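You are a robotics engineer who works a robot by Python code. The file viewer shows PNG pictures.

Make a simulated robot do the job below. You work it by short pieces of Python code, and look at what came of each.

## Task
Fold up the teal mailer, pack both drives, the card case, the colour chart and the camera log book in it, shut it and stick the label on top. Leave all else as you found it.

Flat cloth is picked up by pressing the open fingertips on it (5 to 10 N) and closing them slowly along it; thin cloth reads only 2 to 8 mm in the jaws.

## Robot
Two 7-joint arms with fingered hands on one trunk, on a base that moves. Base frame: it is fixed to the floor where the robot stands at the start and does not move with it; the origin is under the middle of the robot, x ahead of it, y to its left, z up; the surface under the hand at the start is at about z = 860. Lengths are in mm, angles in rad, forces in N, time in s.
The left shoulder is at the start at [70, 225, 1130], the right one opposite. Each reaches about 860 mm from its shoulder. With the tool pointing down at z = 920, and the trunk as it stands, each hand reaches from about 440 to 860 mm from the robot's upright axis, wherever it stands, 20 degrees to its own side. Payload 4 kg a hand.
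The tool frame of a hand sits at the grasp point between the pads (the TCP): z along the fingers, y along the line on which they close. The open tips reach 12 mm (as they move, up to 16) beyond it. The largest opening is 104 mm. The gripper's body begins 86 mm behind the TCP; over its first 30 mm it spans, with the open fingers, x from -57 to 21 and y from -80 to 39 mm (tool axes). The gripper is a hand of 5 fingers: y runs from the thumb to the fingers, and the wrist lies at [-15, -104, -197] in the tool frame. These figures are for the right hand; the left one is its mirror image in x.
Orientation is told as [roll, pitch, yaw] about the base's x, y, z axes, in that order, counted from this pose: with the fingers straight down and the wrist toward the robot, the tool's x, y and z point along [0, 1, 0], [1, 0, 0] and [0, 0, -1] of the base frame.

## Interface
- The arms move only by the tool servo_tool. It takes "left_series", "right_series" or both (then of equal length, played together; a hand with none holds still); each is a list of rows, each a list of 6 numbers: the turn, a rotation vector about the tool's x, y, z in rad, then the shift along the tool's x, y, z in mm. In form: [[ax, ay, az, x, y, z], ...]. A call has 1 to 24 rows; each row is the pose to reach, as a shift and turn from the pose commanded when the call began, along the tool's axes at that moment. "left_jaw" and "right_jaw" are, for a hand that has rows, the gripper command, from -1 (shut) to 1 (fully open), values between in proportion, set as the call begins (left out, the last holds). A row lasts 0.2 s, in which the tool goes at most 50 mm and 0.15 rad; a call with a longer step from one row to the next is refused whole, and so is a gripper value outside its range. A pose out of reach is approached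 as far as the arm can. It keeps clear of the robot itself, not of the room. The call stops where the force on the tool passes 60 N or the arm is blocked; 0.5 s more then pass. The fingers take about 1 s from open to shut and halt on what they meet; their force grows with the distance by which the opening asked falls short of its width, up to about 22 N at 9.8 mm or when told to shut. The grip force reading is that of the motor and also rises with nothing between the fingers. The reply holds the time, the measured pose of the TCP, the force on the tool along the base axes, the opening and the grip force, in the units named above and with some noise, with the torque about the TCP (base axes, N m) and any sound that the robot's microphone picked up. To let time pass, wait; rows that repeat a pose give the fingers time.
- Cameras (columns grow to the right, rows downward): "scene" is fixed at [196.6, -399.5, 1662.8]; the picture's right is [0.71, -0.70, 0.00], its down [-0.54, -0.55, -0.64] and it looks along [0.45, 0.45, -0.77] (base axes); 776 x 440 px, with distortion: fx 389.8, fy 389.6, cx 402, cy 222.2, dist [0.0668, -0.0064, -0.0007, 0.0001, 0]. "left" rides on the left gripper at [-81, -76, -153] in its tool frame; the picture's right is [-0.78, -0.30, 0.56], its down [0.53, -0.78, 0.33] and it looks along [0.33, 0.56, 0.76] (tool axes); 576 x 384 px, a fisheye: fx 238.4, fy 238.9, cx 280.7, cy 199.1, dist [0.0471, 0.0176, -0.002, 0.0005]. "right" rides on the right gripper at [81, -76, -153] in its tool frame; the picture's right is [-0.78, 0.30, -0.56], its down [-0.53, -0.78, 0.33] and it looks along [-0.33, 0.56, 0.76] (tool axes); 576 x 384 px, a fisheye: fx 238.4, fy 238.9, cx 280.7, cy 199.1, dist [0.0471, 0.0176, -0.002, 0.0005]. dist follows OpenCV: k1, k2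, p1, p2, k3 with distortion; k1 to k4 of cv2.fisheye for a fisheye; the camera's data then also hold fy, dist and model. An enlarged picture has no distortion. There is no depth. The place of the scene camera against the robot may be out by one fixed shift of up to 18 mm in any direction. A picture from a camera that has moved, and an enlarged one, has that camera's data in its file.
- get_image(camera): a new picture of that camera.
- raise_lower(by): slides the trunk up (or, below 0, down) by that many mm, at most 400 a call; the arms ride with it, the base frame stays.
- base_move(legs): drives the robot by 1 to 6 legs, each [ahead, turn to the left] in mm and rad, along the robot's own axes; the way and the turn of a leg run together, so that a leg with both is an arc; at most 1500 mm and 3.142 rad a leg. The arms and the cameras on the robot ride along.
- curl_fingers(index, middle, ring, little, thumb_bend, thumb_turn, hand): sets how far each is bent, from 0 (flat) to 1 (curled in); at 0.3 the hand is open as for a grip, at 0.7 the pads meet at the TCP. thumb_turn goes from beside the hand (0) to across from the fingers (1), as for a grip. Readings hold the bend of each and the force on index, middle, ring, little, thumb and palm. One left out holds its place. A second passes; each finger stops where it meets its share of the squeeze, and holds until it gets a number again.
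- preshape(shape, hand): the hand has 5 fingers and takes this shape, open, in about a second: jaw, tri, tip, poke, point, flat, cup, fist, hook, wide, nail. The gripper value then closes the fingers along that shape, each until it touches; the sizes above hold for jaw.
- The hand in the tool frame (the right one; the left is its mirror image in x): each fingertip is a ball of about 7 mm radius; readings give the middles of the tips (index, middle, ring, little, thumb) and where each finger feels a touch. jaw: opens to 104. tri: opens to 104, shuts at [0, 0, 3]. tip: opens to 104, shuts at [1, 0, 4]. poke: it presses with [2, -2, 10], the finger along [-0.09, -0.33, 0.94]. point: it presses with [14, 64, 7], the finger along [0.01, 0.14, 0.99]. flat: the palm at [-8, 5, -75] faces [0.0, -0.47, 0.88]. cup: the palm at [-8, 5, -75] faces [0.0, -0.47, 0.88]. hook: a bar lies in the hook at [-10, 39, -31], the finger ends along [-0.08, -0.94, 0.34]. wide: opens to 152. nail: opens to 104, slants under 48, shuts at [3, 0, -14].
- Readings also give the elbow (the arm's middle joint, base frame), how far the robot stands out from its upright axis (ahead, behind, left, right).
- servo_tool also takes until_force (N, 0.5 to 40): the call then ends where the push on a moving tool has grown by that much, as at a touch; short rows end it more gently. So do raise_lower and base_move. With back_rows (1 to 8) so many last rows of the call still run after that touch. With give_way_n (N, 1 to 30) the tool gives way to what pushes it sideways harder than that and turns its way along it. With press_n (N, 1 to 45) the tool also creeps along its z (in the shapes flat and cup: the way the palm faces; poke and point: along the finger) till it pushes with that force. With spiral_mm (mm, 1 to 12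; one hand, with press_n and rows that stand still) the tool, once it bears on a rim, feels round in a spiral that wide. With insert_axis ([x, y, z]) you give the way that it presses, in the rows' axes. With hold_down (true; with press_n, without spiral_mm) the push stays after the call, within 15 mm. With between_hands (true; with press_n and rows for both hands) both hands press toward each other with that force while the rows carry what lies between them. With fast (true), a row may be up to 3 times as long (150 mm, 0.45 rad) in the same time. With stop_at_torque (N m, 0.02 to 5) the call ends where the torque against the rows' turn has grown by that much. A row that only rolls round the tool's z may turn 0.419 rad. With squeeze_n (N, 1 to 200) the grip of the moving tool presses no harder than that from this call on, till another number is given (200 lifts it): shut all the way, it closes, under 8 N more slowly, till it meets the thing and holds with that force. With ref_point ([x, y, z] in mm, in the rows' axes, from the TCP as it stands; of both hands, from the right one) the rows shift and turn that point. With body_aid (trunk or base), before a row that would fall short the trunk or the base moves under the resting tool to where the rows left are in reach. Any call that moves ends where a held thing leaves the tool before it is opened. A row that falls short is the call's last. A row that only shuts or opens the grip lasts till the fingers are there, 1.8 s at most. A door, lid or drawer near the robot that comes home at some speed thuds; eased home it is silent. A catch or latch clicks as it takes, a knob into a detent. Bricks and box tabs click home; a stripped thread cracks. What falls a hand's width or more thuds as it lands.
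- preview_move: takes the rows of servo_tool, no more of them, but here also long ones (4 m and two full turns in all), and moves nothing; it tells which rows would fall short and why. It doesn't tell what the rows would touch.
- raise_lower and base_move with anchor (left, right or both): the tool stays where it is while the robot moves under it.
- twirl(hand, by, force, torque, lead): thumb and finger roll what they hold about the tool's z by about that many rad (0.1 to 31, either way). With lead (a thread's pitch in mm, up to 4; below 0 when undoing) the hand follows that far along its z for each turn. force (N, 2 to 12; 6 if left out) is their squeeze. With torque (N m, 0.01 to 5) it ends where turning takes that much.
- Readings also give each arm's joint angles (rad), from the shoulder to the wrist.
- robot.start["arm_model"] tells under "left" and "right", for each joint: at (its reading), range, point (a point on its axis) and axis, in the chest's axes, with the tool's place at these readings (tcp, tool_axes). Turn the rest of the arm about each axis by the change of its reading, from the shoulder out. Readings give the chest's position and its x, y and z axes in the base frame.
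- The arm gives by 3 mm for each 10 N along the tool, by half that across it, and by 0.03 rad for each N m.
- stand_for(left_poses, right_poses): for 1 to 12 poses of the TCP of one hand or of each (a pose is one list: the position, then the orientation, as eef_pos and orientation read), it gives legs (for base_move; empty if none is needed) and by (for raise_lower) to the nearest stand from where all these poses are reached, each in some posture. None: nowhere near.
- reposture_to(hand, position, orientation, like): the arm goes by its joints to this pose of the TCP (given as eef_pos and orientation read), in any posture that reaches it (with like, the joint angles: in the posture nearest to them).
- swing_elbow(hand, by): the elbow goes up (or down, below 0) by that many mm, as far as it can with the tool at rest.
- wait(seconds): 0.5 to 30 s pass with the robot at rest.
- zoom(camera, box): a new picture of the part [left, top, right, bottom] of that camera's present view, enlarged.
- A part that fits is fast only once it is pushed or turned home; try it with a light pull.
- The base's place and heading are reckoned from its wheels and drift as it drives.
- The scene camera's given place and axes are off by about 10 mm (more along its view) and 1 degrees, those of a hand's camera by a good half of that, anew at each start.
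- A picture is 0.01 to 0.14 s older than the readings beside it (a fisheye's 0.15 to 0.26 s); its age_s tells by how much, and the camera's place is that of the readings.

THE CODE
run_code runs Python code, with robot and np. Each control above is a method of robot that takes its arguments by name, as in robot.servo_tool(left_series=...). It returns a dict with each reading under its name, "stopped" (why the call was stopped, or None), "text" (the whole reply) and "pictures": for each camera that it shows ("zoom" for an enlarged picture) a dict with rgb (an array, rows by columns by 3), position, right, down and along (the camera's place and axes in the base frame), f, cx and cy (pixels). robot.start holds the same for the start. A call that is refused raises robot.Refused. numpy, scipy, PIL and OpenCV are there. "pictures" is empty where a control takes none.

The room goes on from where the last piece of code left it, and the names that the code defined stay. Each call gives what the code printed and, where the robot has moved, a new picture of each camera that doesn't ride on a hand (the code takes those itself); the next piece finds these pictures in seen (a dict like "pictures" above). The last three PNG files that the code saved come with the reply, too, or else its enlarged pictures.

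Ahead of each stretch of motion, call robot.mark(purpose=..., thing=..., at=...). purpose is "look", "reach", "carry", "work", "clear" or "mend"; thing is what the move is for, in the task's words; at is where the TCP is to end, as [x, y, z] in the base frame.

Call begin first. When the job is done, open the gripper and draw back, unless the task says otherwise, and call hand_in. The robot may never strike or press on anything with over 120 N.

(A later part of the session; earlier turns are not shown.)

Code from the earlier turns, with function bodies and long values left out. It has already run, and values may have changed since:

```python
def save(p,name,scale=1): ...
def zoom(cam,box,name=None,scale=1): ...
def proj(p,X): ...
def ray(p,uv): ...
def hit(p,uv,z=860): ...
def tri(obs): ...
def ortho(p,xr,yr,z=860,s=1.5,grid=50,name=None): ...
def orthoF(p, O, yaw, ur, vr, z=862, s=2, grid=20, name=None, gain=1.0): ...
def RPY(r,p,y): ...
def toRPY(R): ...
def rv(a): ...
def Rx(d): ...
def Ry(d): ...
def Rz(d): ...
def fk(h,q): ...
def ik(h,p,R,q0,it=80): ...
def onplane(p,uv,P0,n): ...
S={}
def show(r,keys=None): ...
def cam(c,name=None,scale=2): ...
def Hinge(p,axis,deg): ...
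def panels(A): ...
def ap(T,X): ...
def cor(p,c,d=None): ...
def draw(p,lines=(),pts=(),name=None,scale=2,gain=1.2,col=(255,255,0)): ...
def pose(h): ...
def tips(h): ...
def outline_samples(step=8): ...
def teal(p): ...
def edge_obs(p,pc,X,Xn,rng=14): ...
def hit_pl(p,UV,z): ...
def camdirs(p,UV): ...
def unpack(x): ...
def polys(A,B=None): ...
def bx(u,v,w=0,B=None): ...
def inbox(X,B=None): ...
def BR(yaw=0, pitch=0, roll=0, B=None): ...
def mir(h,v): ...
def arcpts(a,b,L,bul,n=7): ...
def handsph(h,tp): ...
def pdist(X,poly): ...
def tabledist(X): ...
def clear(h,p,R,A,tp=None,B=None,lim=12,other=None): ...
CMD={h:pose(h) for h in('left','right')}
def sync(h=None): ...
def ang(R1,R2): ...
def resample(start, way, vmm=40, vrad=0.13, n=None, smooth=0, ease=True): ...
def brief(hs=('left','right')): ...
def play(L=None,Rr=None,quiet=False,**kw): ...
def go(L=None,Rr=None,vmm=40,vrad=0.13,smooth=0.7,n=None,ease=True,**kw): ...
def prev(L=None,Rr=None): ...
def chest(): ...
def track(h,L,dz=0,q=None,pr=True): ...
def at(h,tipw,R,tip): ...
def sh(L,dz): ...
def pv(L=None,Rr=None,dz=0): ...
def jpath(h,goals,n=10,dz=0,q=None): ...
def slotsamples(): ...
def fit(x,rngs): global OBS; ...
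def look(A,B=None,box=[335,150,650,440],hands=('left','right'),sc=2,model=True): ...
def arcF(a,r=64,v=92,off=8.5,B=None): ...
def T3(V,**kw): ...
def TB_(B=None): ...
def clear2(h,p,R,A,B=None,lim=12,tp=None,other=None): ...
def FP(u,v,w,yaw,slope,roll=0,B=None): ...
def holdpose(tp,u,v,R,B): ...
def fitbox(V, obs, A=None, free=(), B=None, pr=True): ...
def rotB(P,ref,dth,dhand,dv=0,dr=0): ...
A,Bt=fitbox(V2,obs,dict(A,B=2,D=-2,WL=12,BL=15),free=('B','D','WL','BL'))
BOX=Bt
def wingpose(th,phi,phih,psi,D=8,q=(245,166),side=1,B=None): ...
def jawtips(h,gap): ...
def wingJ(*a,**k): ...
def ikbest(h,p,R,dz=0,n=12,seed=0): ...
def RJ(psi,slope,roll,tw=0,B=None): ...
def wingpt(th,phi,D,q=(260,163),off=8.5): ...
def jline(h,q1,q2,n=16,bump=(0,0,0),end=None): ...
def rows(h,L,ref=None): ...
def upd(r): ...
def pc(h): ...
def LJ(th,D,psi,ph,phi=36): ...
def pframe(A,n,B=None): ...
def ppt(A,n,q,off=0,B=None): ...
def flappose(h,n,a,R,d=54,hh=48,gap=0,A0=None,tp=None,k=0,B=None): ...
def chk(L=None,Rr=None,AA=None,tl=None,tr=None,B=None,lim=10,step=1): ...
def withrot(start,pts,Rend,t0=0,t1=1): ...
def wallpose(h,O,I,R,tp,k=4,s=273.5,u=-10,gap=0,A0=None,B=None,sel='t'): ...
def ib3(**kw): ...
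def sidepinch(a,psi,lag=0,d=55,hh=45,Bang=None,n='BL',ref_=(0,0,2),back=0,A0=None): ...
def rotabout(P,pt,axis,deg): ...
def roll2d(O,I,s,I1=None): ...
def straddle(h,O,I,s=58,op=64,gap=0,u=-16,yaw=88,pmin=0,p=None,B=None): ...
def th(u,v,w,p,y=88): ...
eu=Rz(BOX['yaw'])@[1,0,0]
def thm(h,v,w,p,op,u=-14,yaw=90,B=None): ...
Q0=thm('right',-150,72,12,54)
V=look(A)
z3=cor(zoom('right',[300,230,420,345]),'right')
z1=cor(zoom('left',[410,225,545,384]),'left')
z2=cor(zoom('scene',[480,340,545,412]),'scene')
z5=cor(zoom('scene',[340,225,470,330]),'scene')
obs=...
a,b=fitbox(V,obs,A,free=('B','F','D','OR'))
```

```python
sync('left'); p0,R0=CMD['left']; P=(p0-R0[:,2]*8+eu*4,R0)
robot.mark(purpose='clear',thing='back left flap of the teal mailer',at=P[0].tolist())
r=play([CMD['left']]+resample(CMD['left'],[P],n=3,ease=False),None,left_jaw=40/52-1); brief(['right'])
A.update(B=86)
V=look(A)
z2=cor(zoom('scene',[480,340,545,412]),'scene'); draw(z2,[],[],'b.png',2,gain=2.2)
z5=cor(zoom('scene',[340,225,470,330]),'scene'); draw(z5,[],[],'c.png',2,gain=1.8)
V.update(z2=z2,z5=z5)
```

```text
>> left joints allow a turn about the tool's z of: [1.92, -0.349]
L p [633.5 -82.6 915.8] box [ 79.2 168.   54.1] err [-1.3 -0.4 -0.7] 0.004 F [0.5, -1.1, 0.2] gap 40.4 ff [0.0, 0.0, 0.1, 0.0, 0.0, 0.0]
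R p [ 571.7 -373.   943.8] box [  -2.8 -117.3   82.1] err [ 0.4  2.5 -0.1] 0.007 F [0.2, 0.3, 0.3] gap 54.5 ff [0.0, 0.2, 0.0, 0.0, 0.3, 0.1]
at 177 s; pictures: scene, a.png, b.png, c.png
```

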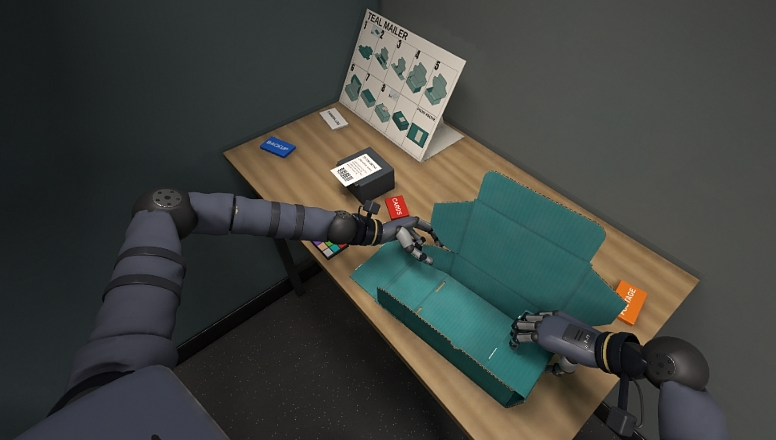

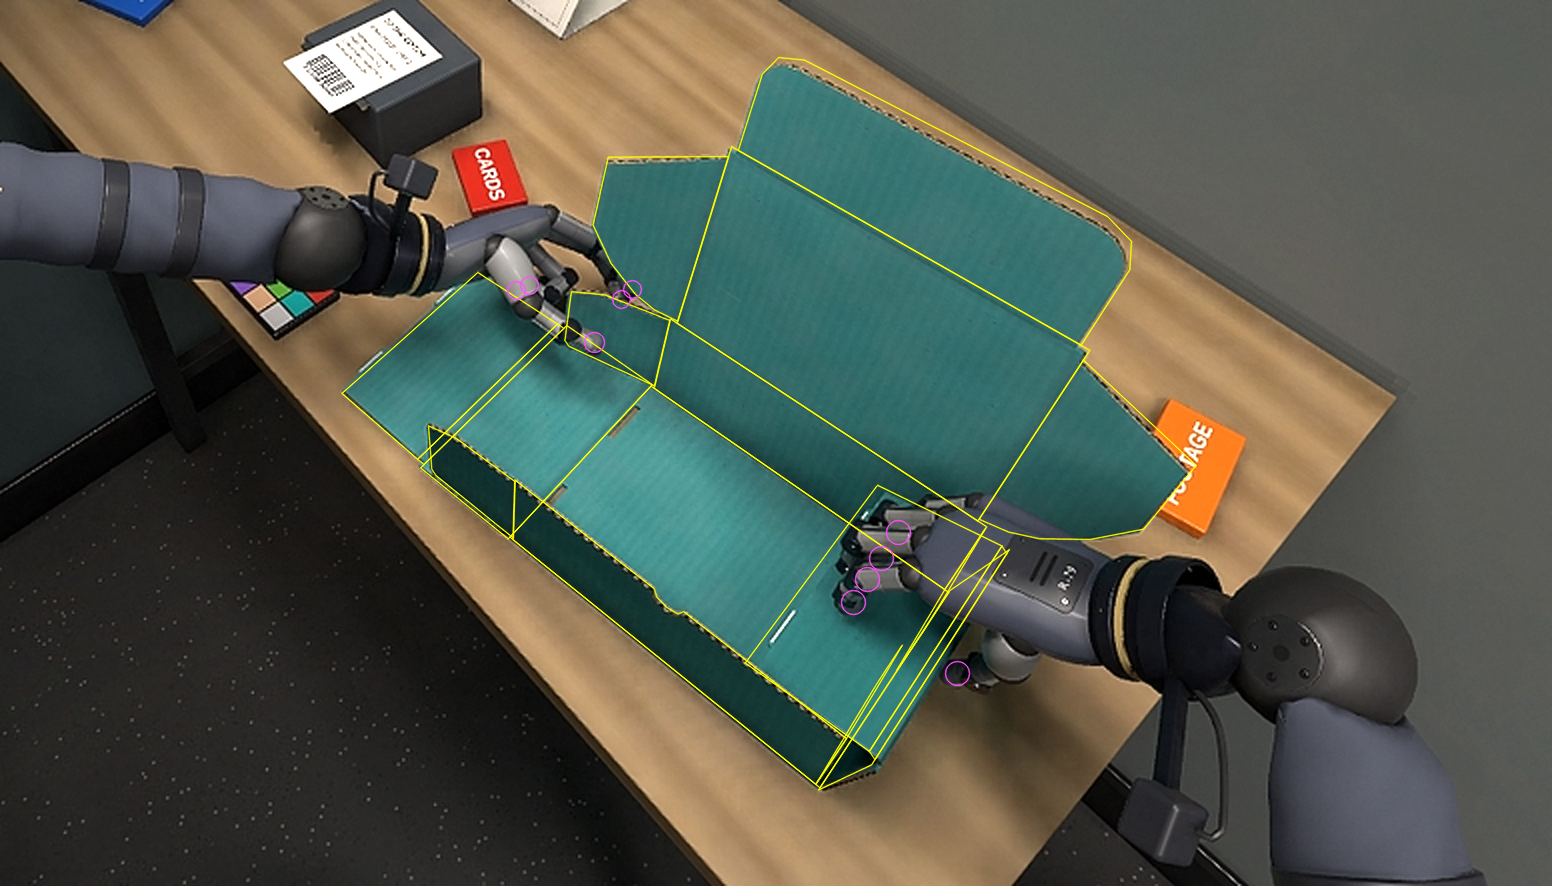

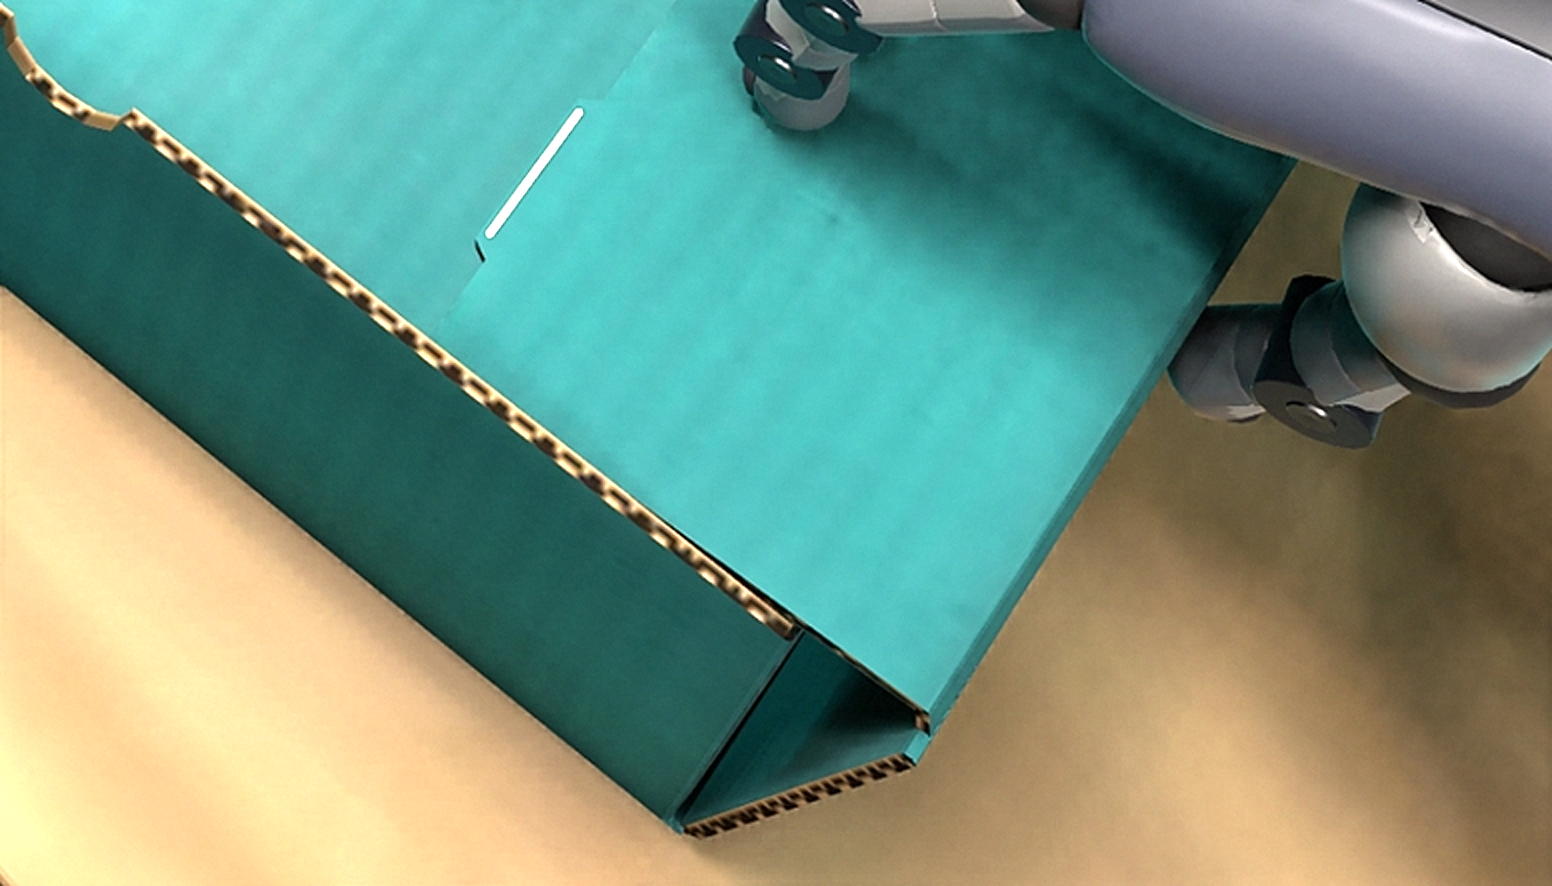

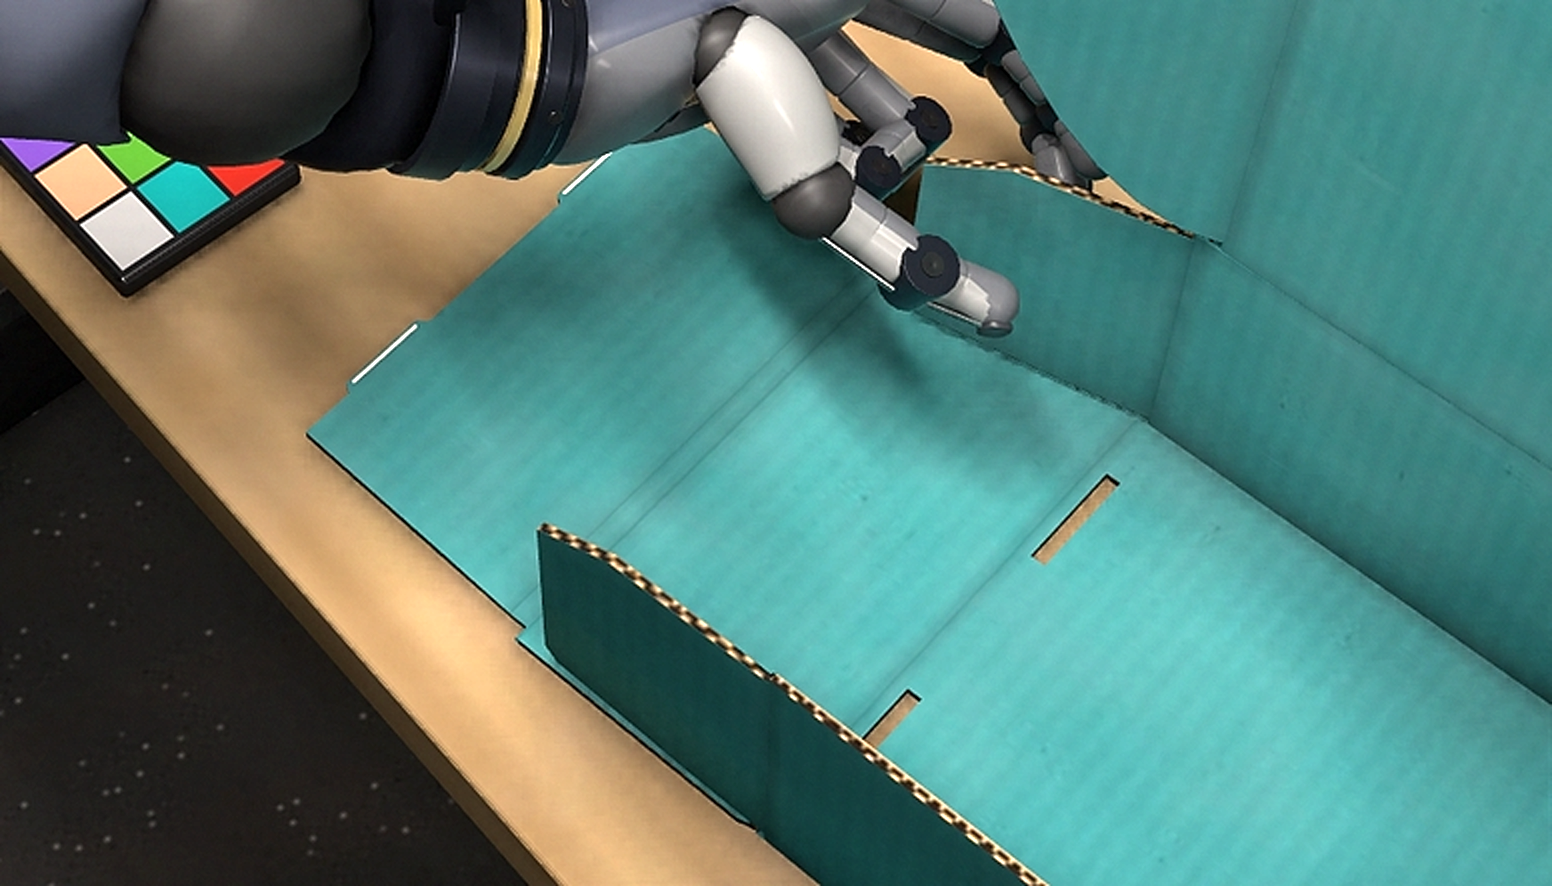

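```python
obs=[('z2',(688,829),'base',(-84,-127)),('z5',(308,433),'IL',(-76,300.5)),('z5',(517,638),'OL',(-84.7,211)),('z5',(1146,420),'base',(83,125)),('z5',(1196,237),'B',(168,123)),('scene',(1085,353),'D',(330,-117)),('scene',(730,150),'D',(330,117)),('z2',(912,763),'OR',(-84.7,-208)),('z5',(925,163),'BL',(150,201))]
a,b=fitbox(V,obs,A,free=('B','D','OR','BL'))
A.update(a)
PL,_=sidepinch(A['BL'],26,4,d=40,hh=54); print(inbox(PL[0]),ang(PL[1],CMD['left'][1]))
PL=(PL[0]+[-1,0,-0.5],CMD['left'][1])
robot.mark(purpose='mend',thing='back wall of the teal mailer, by its left flap',at=PL[0].tolist())
r=play([PL]*4,None,left_jaw=-1,squeeze_n=22)
Q1=thm('right',-131,72,8,54,u=-10)
robot.mark(purpose='work',thing='right side wall of the teal mailer',at=Q1[0].tolist())
r=go(Rr=[Q1],n=3,ease=False,until_force=7); brief(['left'])
print(inbox(tips('right')).round(1))
A.update(OR=90,IR=112)
V=look(A)
z2=cor(zoom('scene',[480,340,545,412]),'scene'); draw(z2,[],[],'c.png',2,gain=2.2); V['z2']=z2
```

```text
{'x': 566.7, 'y': -255.1, 'yaw': 4.0, 'z': 861.7} {'F': 90.6, 'B': 87.1, 'D': -6.3, 'WL': 26.0, 'BL': 12.1, 'BR': 88.0, 'FR': 92.0, 'OR': 76.0, 'IR': 112.0} [1.  0.1 0.7 0.9 0.2 0.5 1.9 0.2 0.4]
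[ 75.76 160.98  54.26] 0.08703944964021312
  >> left_mean force: [-0.1, 0.06, 0.0] | left_touch: [-, [9.0, 4.8, 3.2], -, -, -] | right_mean force: [0.07, -0.37, 0.57] | right_touch: [-, [-8.3, 33.6, 11.5], -, -, -] | left joints allow a turn about the tool's z of: [2.094, -0.349]
L p [628.5 -89.8 915.3] box [ 73.7 161.2  53.6] err [-1.1  0.  -0.2] 0.002 F [0.4, -0.2, -0.2] gap 11.7 ff [0.0, 0.5, 0.0, 0.0, 0.0, 0.0]
  >> left_touch: [[-7.9, 3.9, 3.0], [8.6, 2.4, 1.7], -, -, [0.9, 0.3, 2.3]] | right_touch: [-, -, -, -, [1.5, -30.3, 4.7]] | right joints allow a turn about the tool's z of: [3.316, -2.443]
R p [ 562.7 -352.6  940.3] box [-10.4 -96.4  78.6] err [-0.4  0.4 -1.2] 0.006 F [-0.1, -2.1, 0.3] gap 54.9 ff [0.0, 0.0, 0.0, 0.0, 1.6, 0.0]
L p [628.2 -90.2 917.1] box [ 73.4 160.8  55.4] err [-1.4 -0.4  1.6] 0.003 F [0.9, 1.5, 0.5] gap 1.6 ff [10.8, 8.6, 0.0, 0.0, 18.8, 0.0]
[[ -16.3  -62.3   78.9]
 [   0.5  -61.8   78.6]
 [  17.3  -62.2   82.7]
 [  31.7  -62.4   94.8]
 [ -11.5 -133.1   71. ]]
at 180 s; pictures: scene, a.png, b.png, c.png
```

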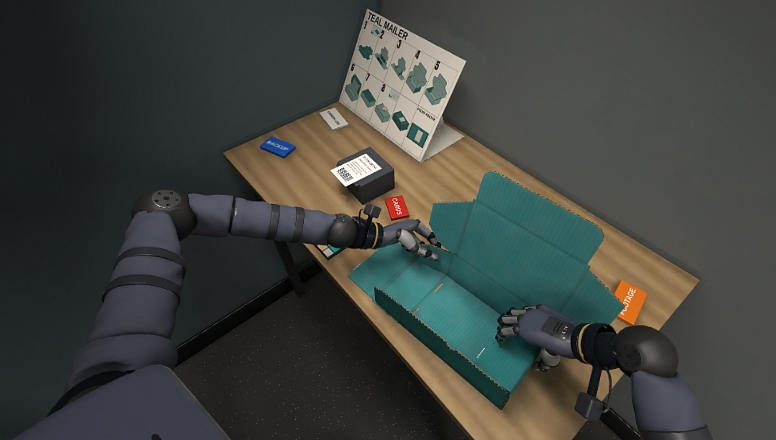

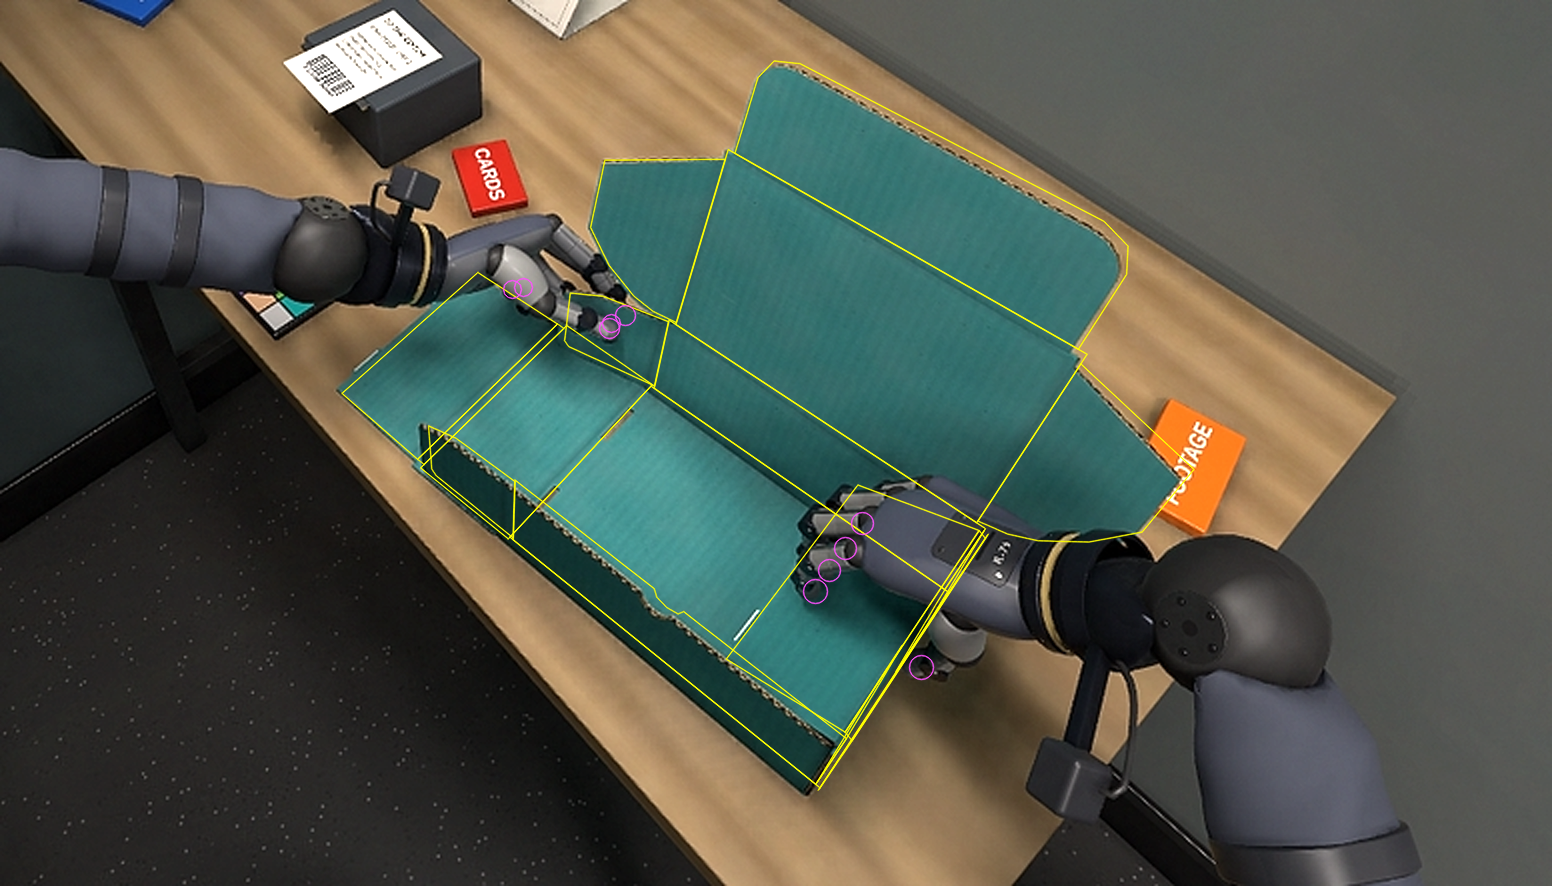

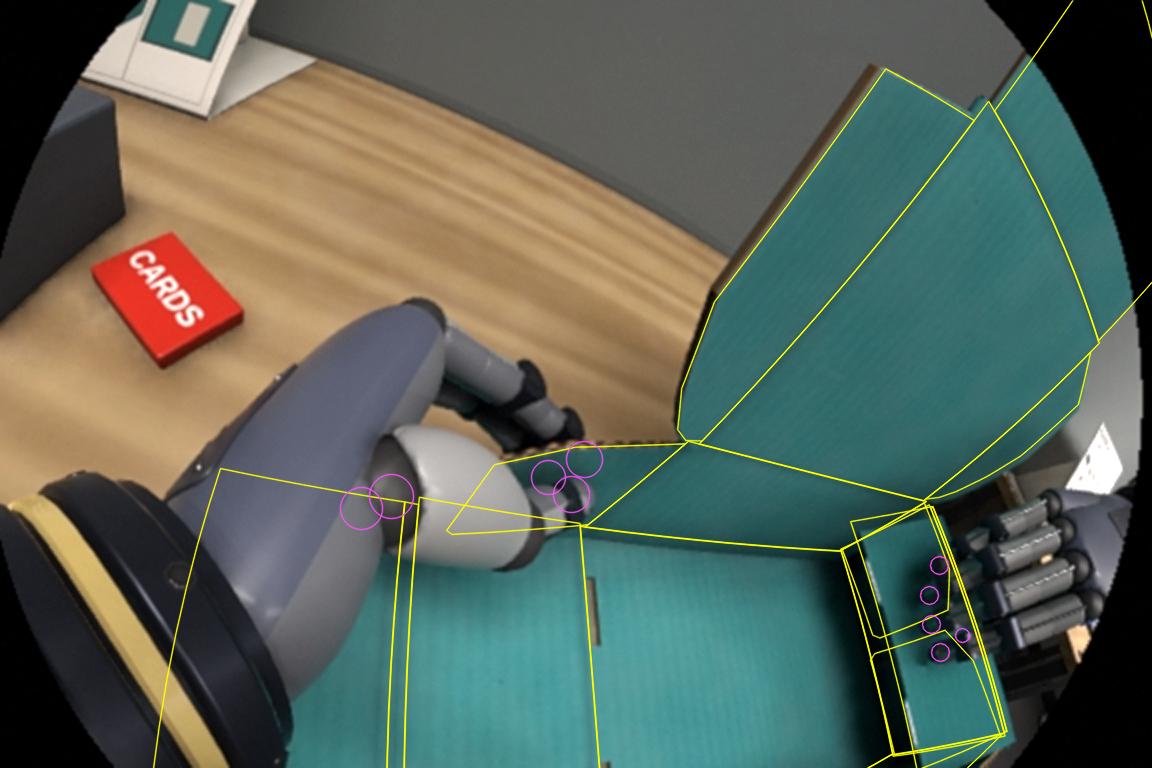

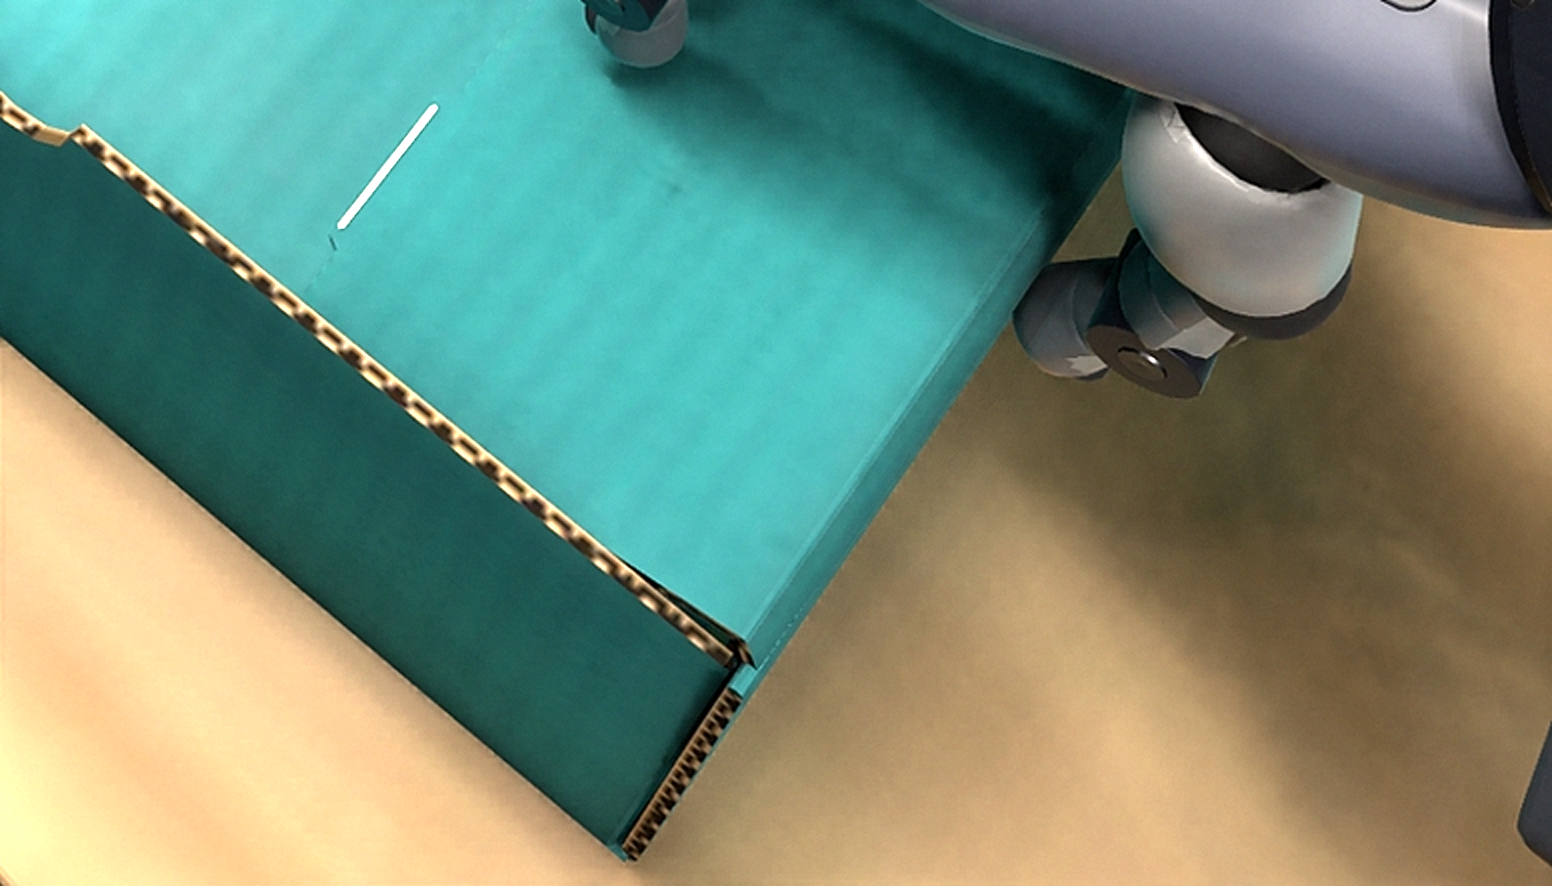

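```python
obs=[('z2',(626,857),'base',(-84,-127)),('scene',(337,390),'IL',(-76,300.5)),('scene',(421,426),'FL',(-150,201)),('z2',(733,660),'F',(-168,-123)),('scene',(1078,356),'D',(330,-117)),('scene',(724,153),'D',(330,117)),('z2',(738,695),'OR',(-84.7,-208)),('left',(591,578),'base',(59,122)),('left',(596,644),'base',(27,122))]
a,b=fitbox(V,obs,A,free=('B','D','OR','F')); BOX.update(b)
print(inbox(tips('right')).round(1))
Q2=thm('right',-131,64,-7,54,u=-10)
robot.mark(purpose='work',thing='right inner wall of the teal mailer',at=Q2[0].tolist())
r=go(Rr=[Q2],n=3,ease=False,until_force=7)
print(inbox(tips('right')).round(1))
if not r['stopped']:
    Q3=thm('right',-131,53,-14,40,u=-10)
    r=go(Rr=[Q3],n=3,ease=False,until_force=8,right_jaw=40/52-1)
    print(inbox(tips('right')).round(1))
brief(['left']); A.update(IR=145)
V=look(A)
z2=cor(zoom('scene',[480,340,545,412]),'scene'); draw(z2,[],[],'c.png',2,gain=2.2); V['z2']=z2
```

```text
{'x': 559.6, 'y': -253.5, 'yaw': 3.2, 'z': 861.7} {'F': 90.5, 'B': 91.3, 'D': -14.1, 'WL': 26.0, 'BL': 12.1, 'BR': 88.0, 'FR': 92.0, 'OR': 89.8, 'IR': 112.0} [1.1 0.7 0.7 0.5 2.2 1.2 0.3 1.8 1.8]
[[  -8.8  -65.1   78.9]
 [   7.9  -64.4   78.6]
 [  24.8  -64.6   82.7]
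 [  39.2  -64.5   94.8]
 [  -3.1 -135.8   71. ]]
  >> left_touch: [[-8.3, 4.0, 4.2], [9.2, 2.6, 1.8], -, -, [1.2, 0.8, 1.3]] | right_touch: [-, [-6.0, 32.7, 12.1], -, -, [0.5, -30.2, 2.6]] | right joints allow a turn about the tool's z of: [3.491, -2.618]
R p [ 555.4 -347.5  923.5] box [ -9.5 -93.6  61.8] err [ 0.4  2.4 -0.9] 0.009 F [-0.3, -2.4, 1.1] gap 55.3 ff [0.0, 0.5, 0.0, 0.0, 2.6, 0.0]
[[ -15.2  -60.6   53.2]
 [   1.3  -60.2   52.8]
 [  18.3  -61.3   57.9]
 [  33.2  -58.1   68.9]
 [  -8.8 -129.3   63.5]]
  >> left_touch: [[-7.6, 3.4, 3.6], [8.9, 2.7, 3.2], -, -, [0.6, 0.1, 1.5]] | right_touch: [[6.4, 16.2, 6.7], -, -, -, [-1.4, -16.8, 1.1]] | right joints allow a turn about the tool's z of: [3.491, -2.618]
R p [ 556.6 -355.6  910.3] box [  -8.7 -101.7   48.6] err [ 1.2  1.5 -0.5] 0.009 F [-0.1, -0.8, 2.3] gap 33.0 ff [1.1, 0.1, 0.0, 0.0, 2.1, 0.1]
[[ -15.1  -82.    40.4]
 [   3.   -81.    40.8]
 [  19.9  -81.9   43.2]
 [  32.6  -77.7   54.6]
 [  -8.5 -123.8   51.7]]
L p [627.9 -88.5 917.2] box [ 77.5 160.9  55.5] err [-1.7  1.3  1.7] 0.005 F [0.6, 3.0, 1.1] gap 1.9 ff [11.1, 8.8, 0.0, 0.0, 18.6, 0.1]
at 183 s; pictures: scene, a.png, b.png, c.png
```

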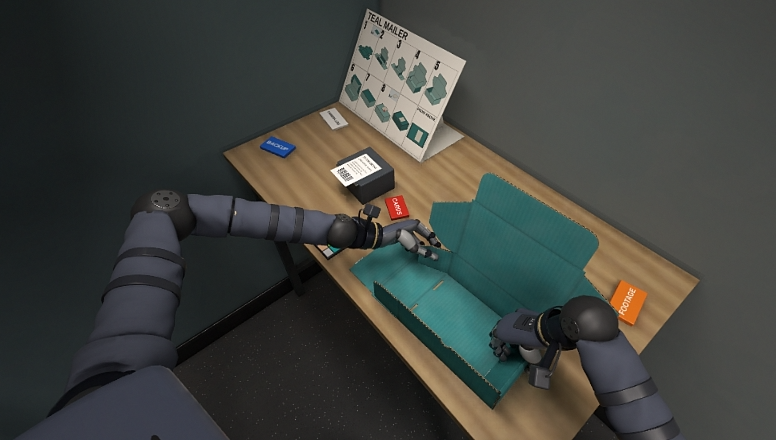

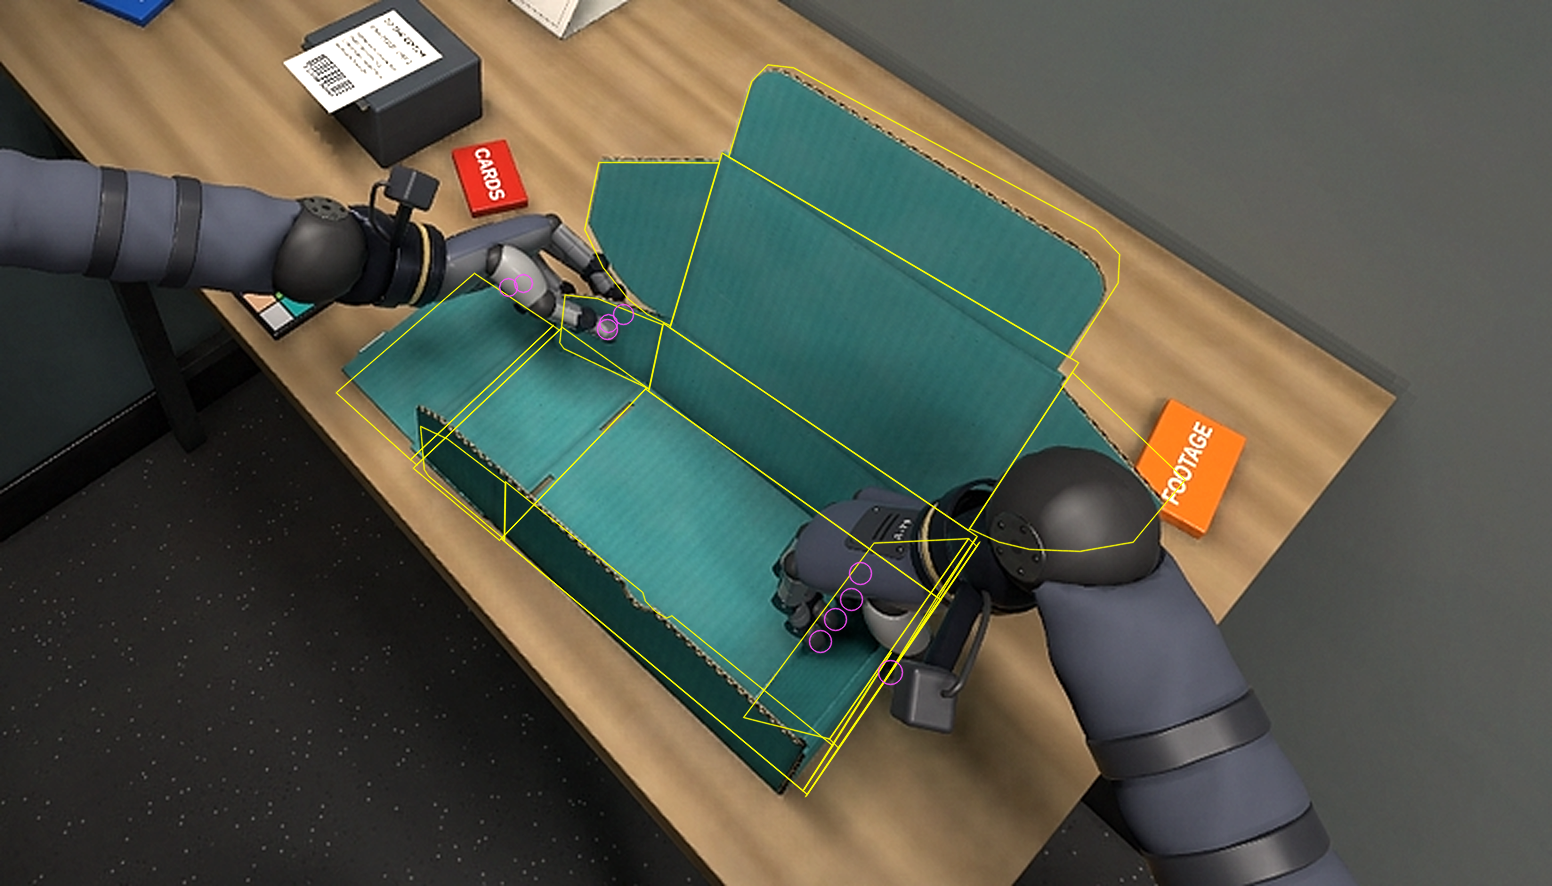

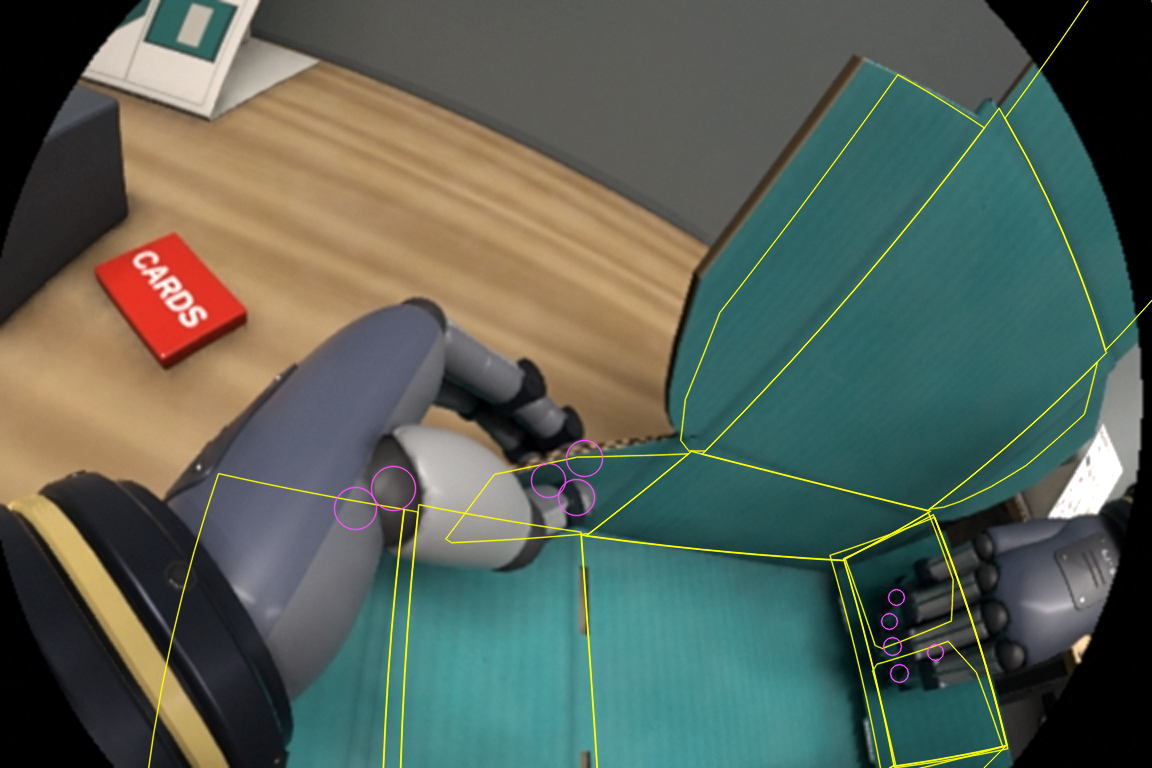

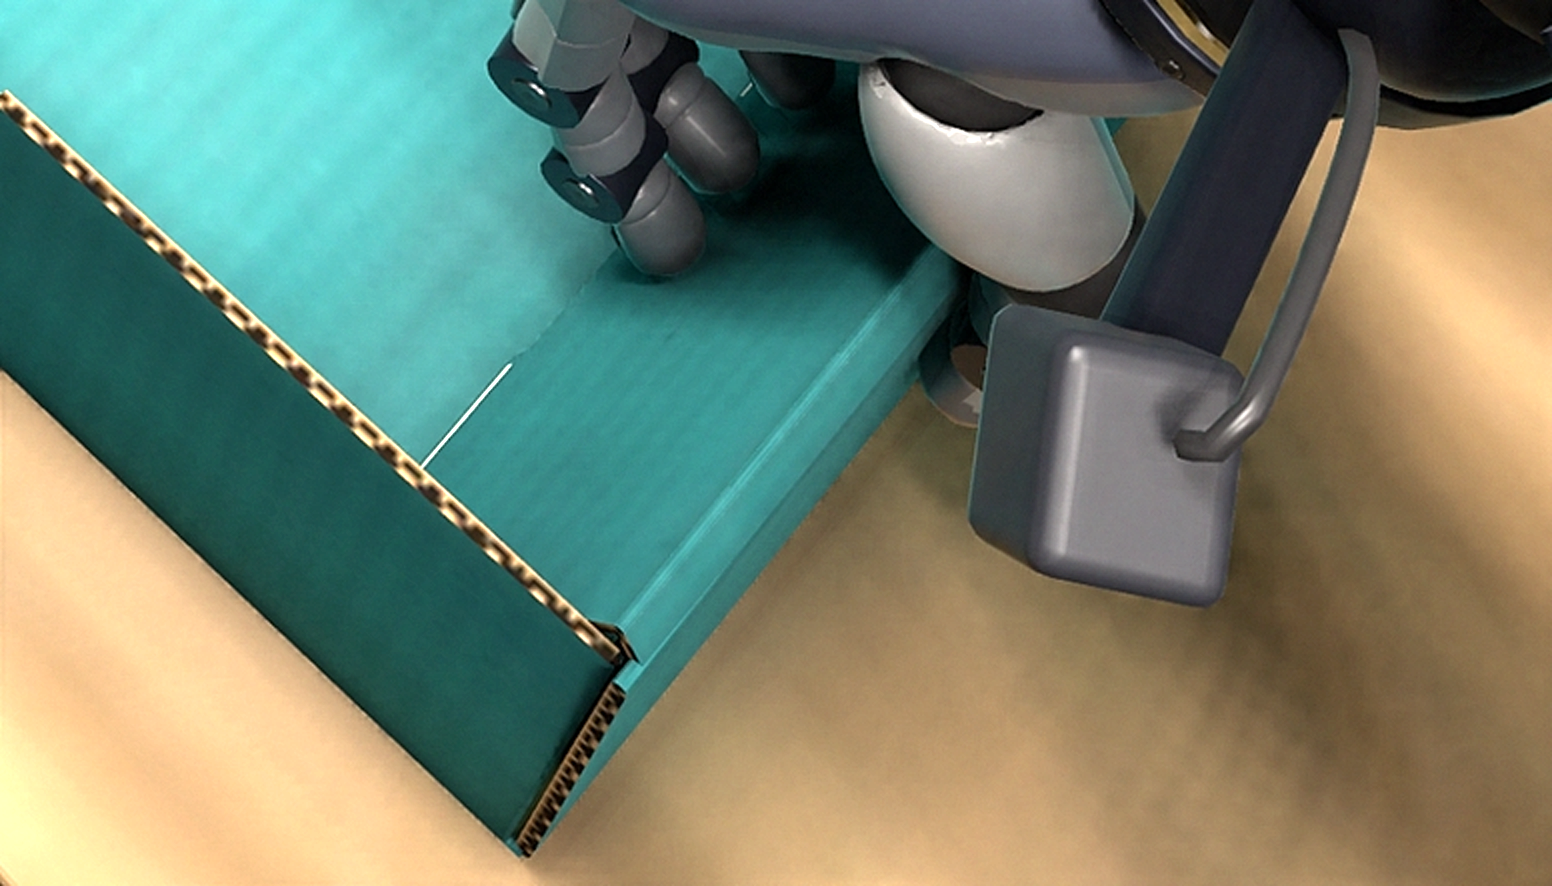

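```python
obs=[('z2',(521,853),'base',(-84,-127)),('scene',(343,369),'IL',(-76,300.5)),('scene',(419,408),'FL',(-150,201)),('z2',(616,660),'F',(-168,-123)),('scene',(1065,376),'D',(330,-117)),('scene',(720,156),'D',(330,117)),('z2',(620,688),'OR',(-84.7,-208)),('left',(584,568),'base',(59,122)),('left',(584,633),'base',(27,122))]
a,b=fitbox(V,obs,A,free=('B','D','OR','F')); BOX.update(b); A.update(B=a['B'],D=a['D'])
print(inbox(tips('right')).round(1))
P3=(bx(-6,-120.5,31),BR(90,2))
robot.mark(purpose='work',thing='right inner wall of the teal mailer',at=P3[0].tolist())
r=play(None,resample(CMD['right'],[P3],n=3,ease=False)+[P3]*3,right_jaw=-1); brief(['left'])
print(S['right_fingertips'])
A.update(OR=90,IR=180)
V=look(A)
z1=cor(zoom('left',[400,245,535,384]),'left'); draw(z1,[],[],'b.png',2,gain=3.2)
z2=cor(zoom('scene',[470,340,535,412]),'scene'); draw(z2,[],[],'c.png',2,gain=2.2); V.update(z1=z1,z2=z2)
```

```text
{'x': 557.0, 'y': -246.6, 'yaw': -0.3, 'z': 861.7} {'F': 89.8, 'B': 95.3, 'D': -17.4, 'WL': 26.0, 'BL': 12.1, 'BR': 88.0, 'FR': 92.0, 'OR': 89.8, 'IR': 145.0} [0.7 0.1 1.3 1.  1.7 1.5 0.6 0.8 0.6]
[[  -7.4  -89.7   40.4]
 [  10.6  -87.7   40.8]
 [  27.4  -87.5   43.2]
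 [  39.9  -82.6   54.6]
 [   1.7 -131.1   51.7]]
  >> left_mean force: [2.24, 2.72, 1.42] | left_touch: [[-7.9, 4.5, 4.0], [9.2, 2.8, 3.6], -, -, [0.8, 0.2, 2.3]] | right_mean force: [0.65, -2.99, 11.02] | right_touch: [[6.5, 4.6, 2.2], [-11.4, 5.1, 2.2], [-27.0, 3.9, -0.7], -, [-0.1, -3.4, -0.1]] | right joints allow a turn about the tool's z of: [3.142, -2.618]
R p [ 551.7 -366.5  899. ] box [  -4.7 -119.9   37.3] err [1.3 0.6 6.3] 0.004 F [1.4, -2.5, 11.7] gap 13.3 ff [9.8, 3.5, 1.6, 0.1, 17.0, 0.0]
L p [627.5 -88.  916.3] box [ 69.8 158.9  54.6] err [-2.1  1.8  0.8] 0.004 F [1.5, 1.4, 0.6] gap 1.9 ff [12.0, 9.3, 0.1, 0.1, 18.5, 0.0]
[[5.5, 8.6, 2.1], [-11.3, 10.1, 2.3], [-26.9, 9.7, -0.4], [-42.0, 10.7, -11.9], [0.0, -8.8, -0.5]]
at 184 s; pictures: scene, a.png, b.png, c.png
```

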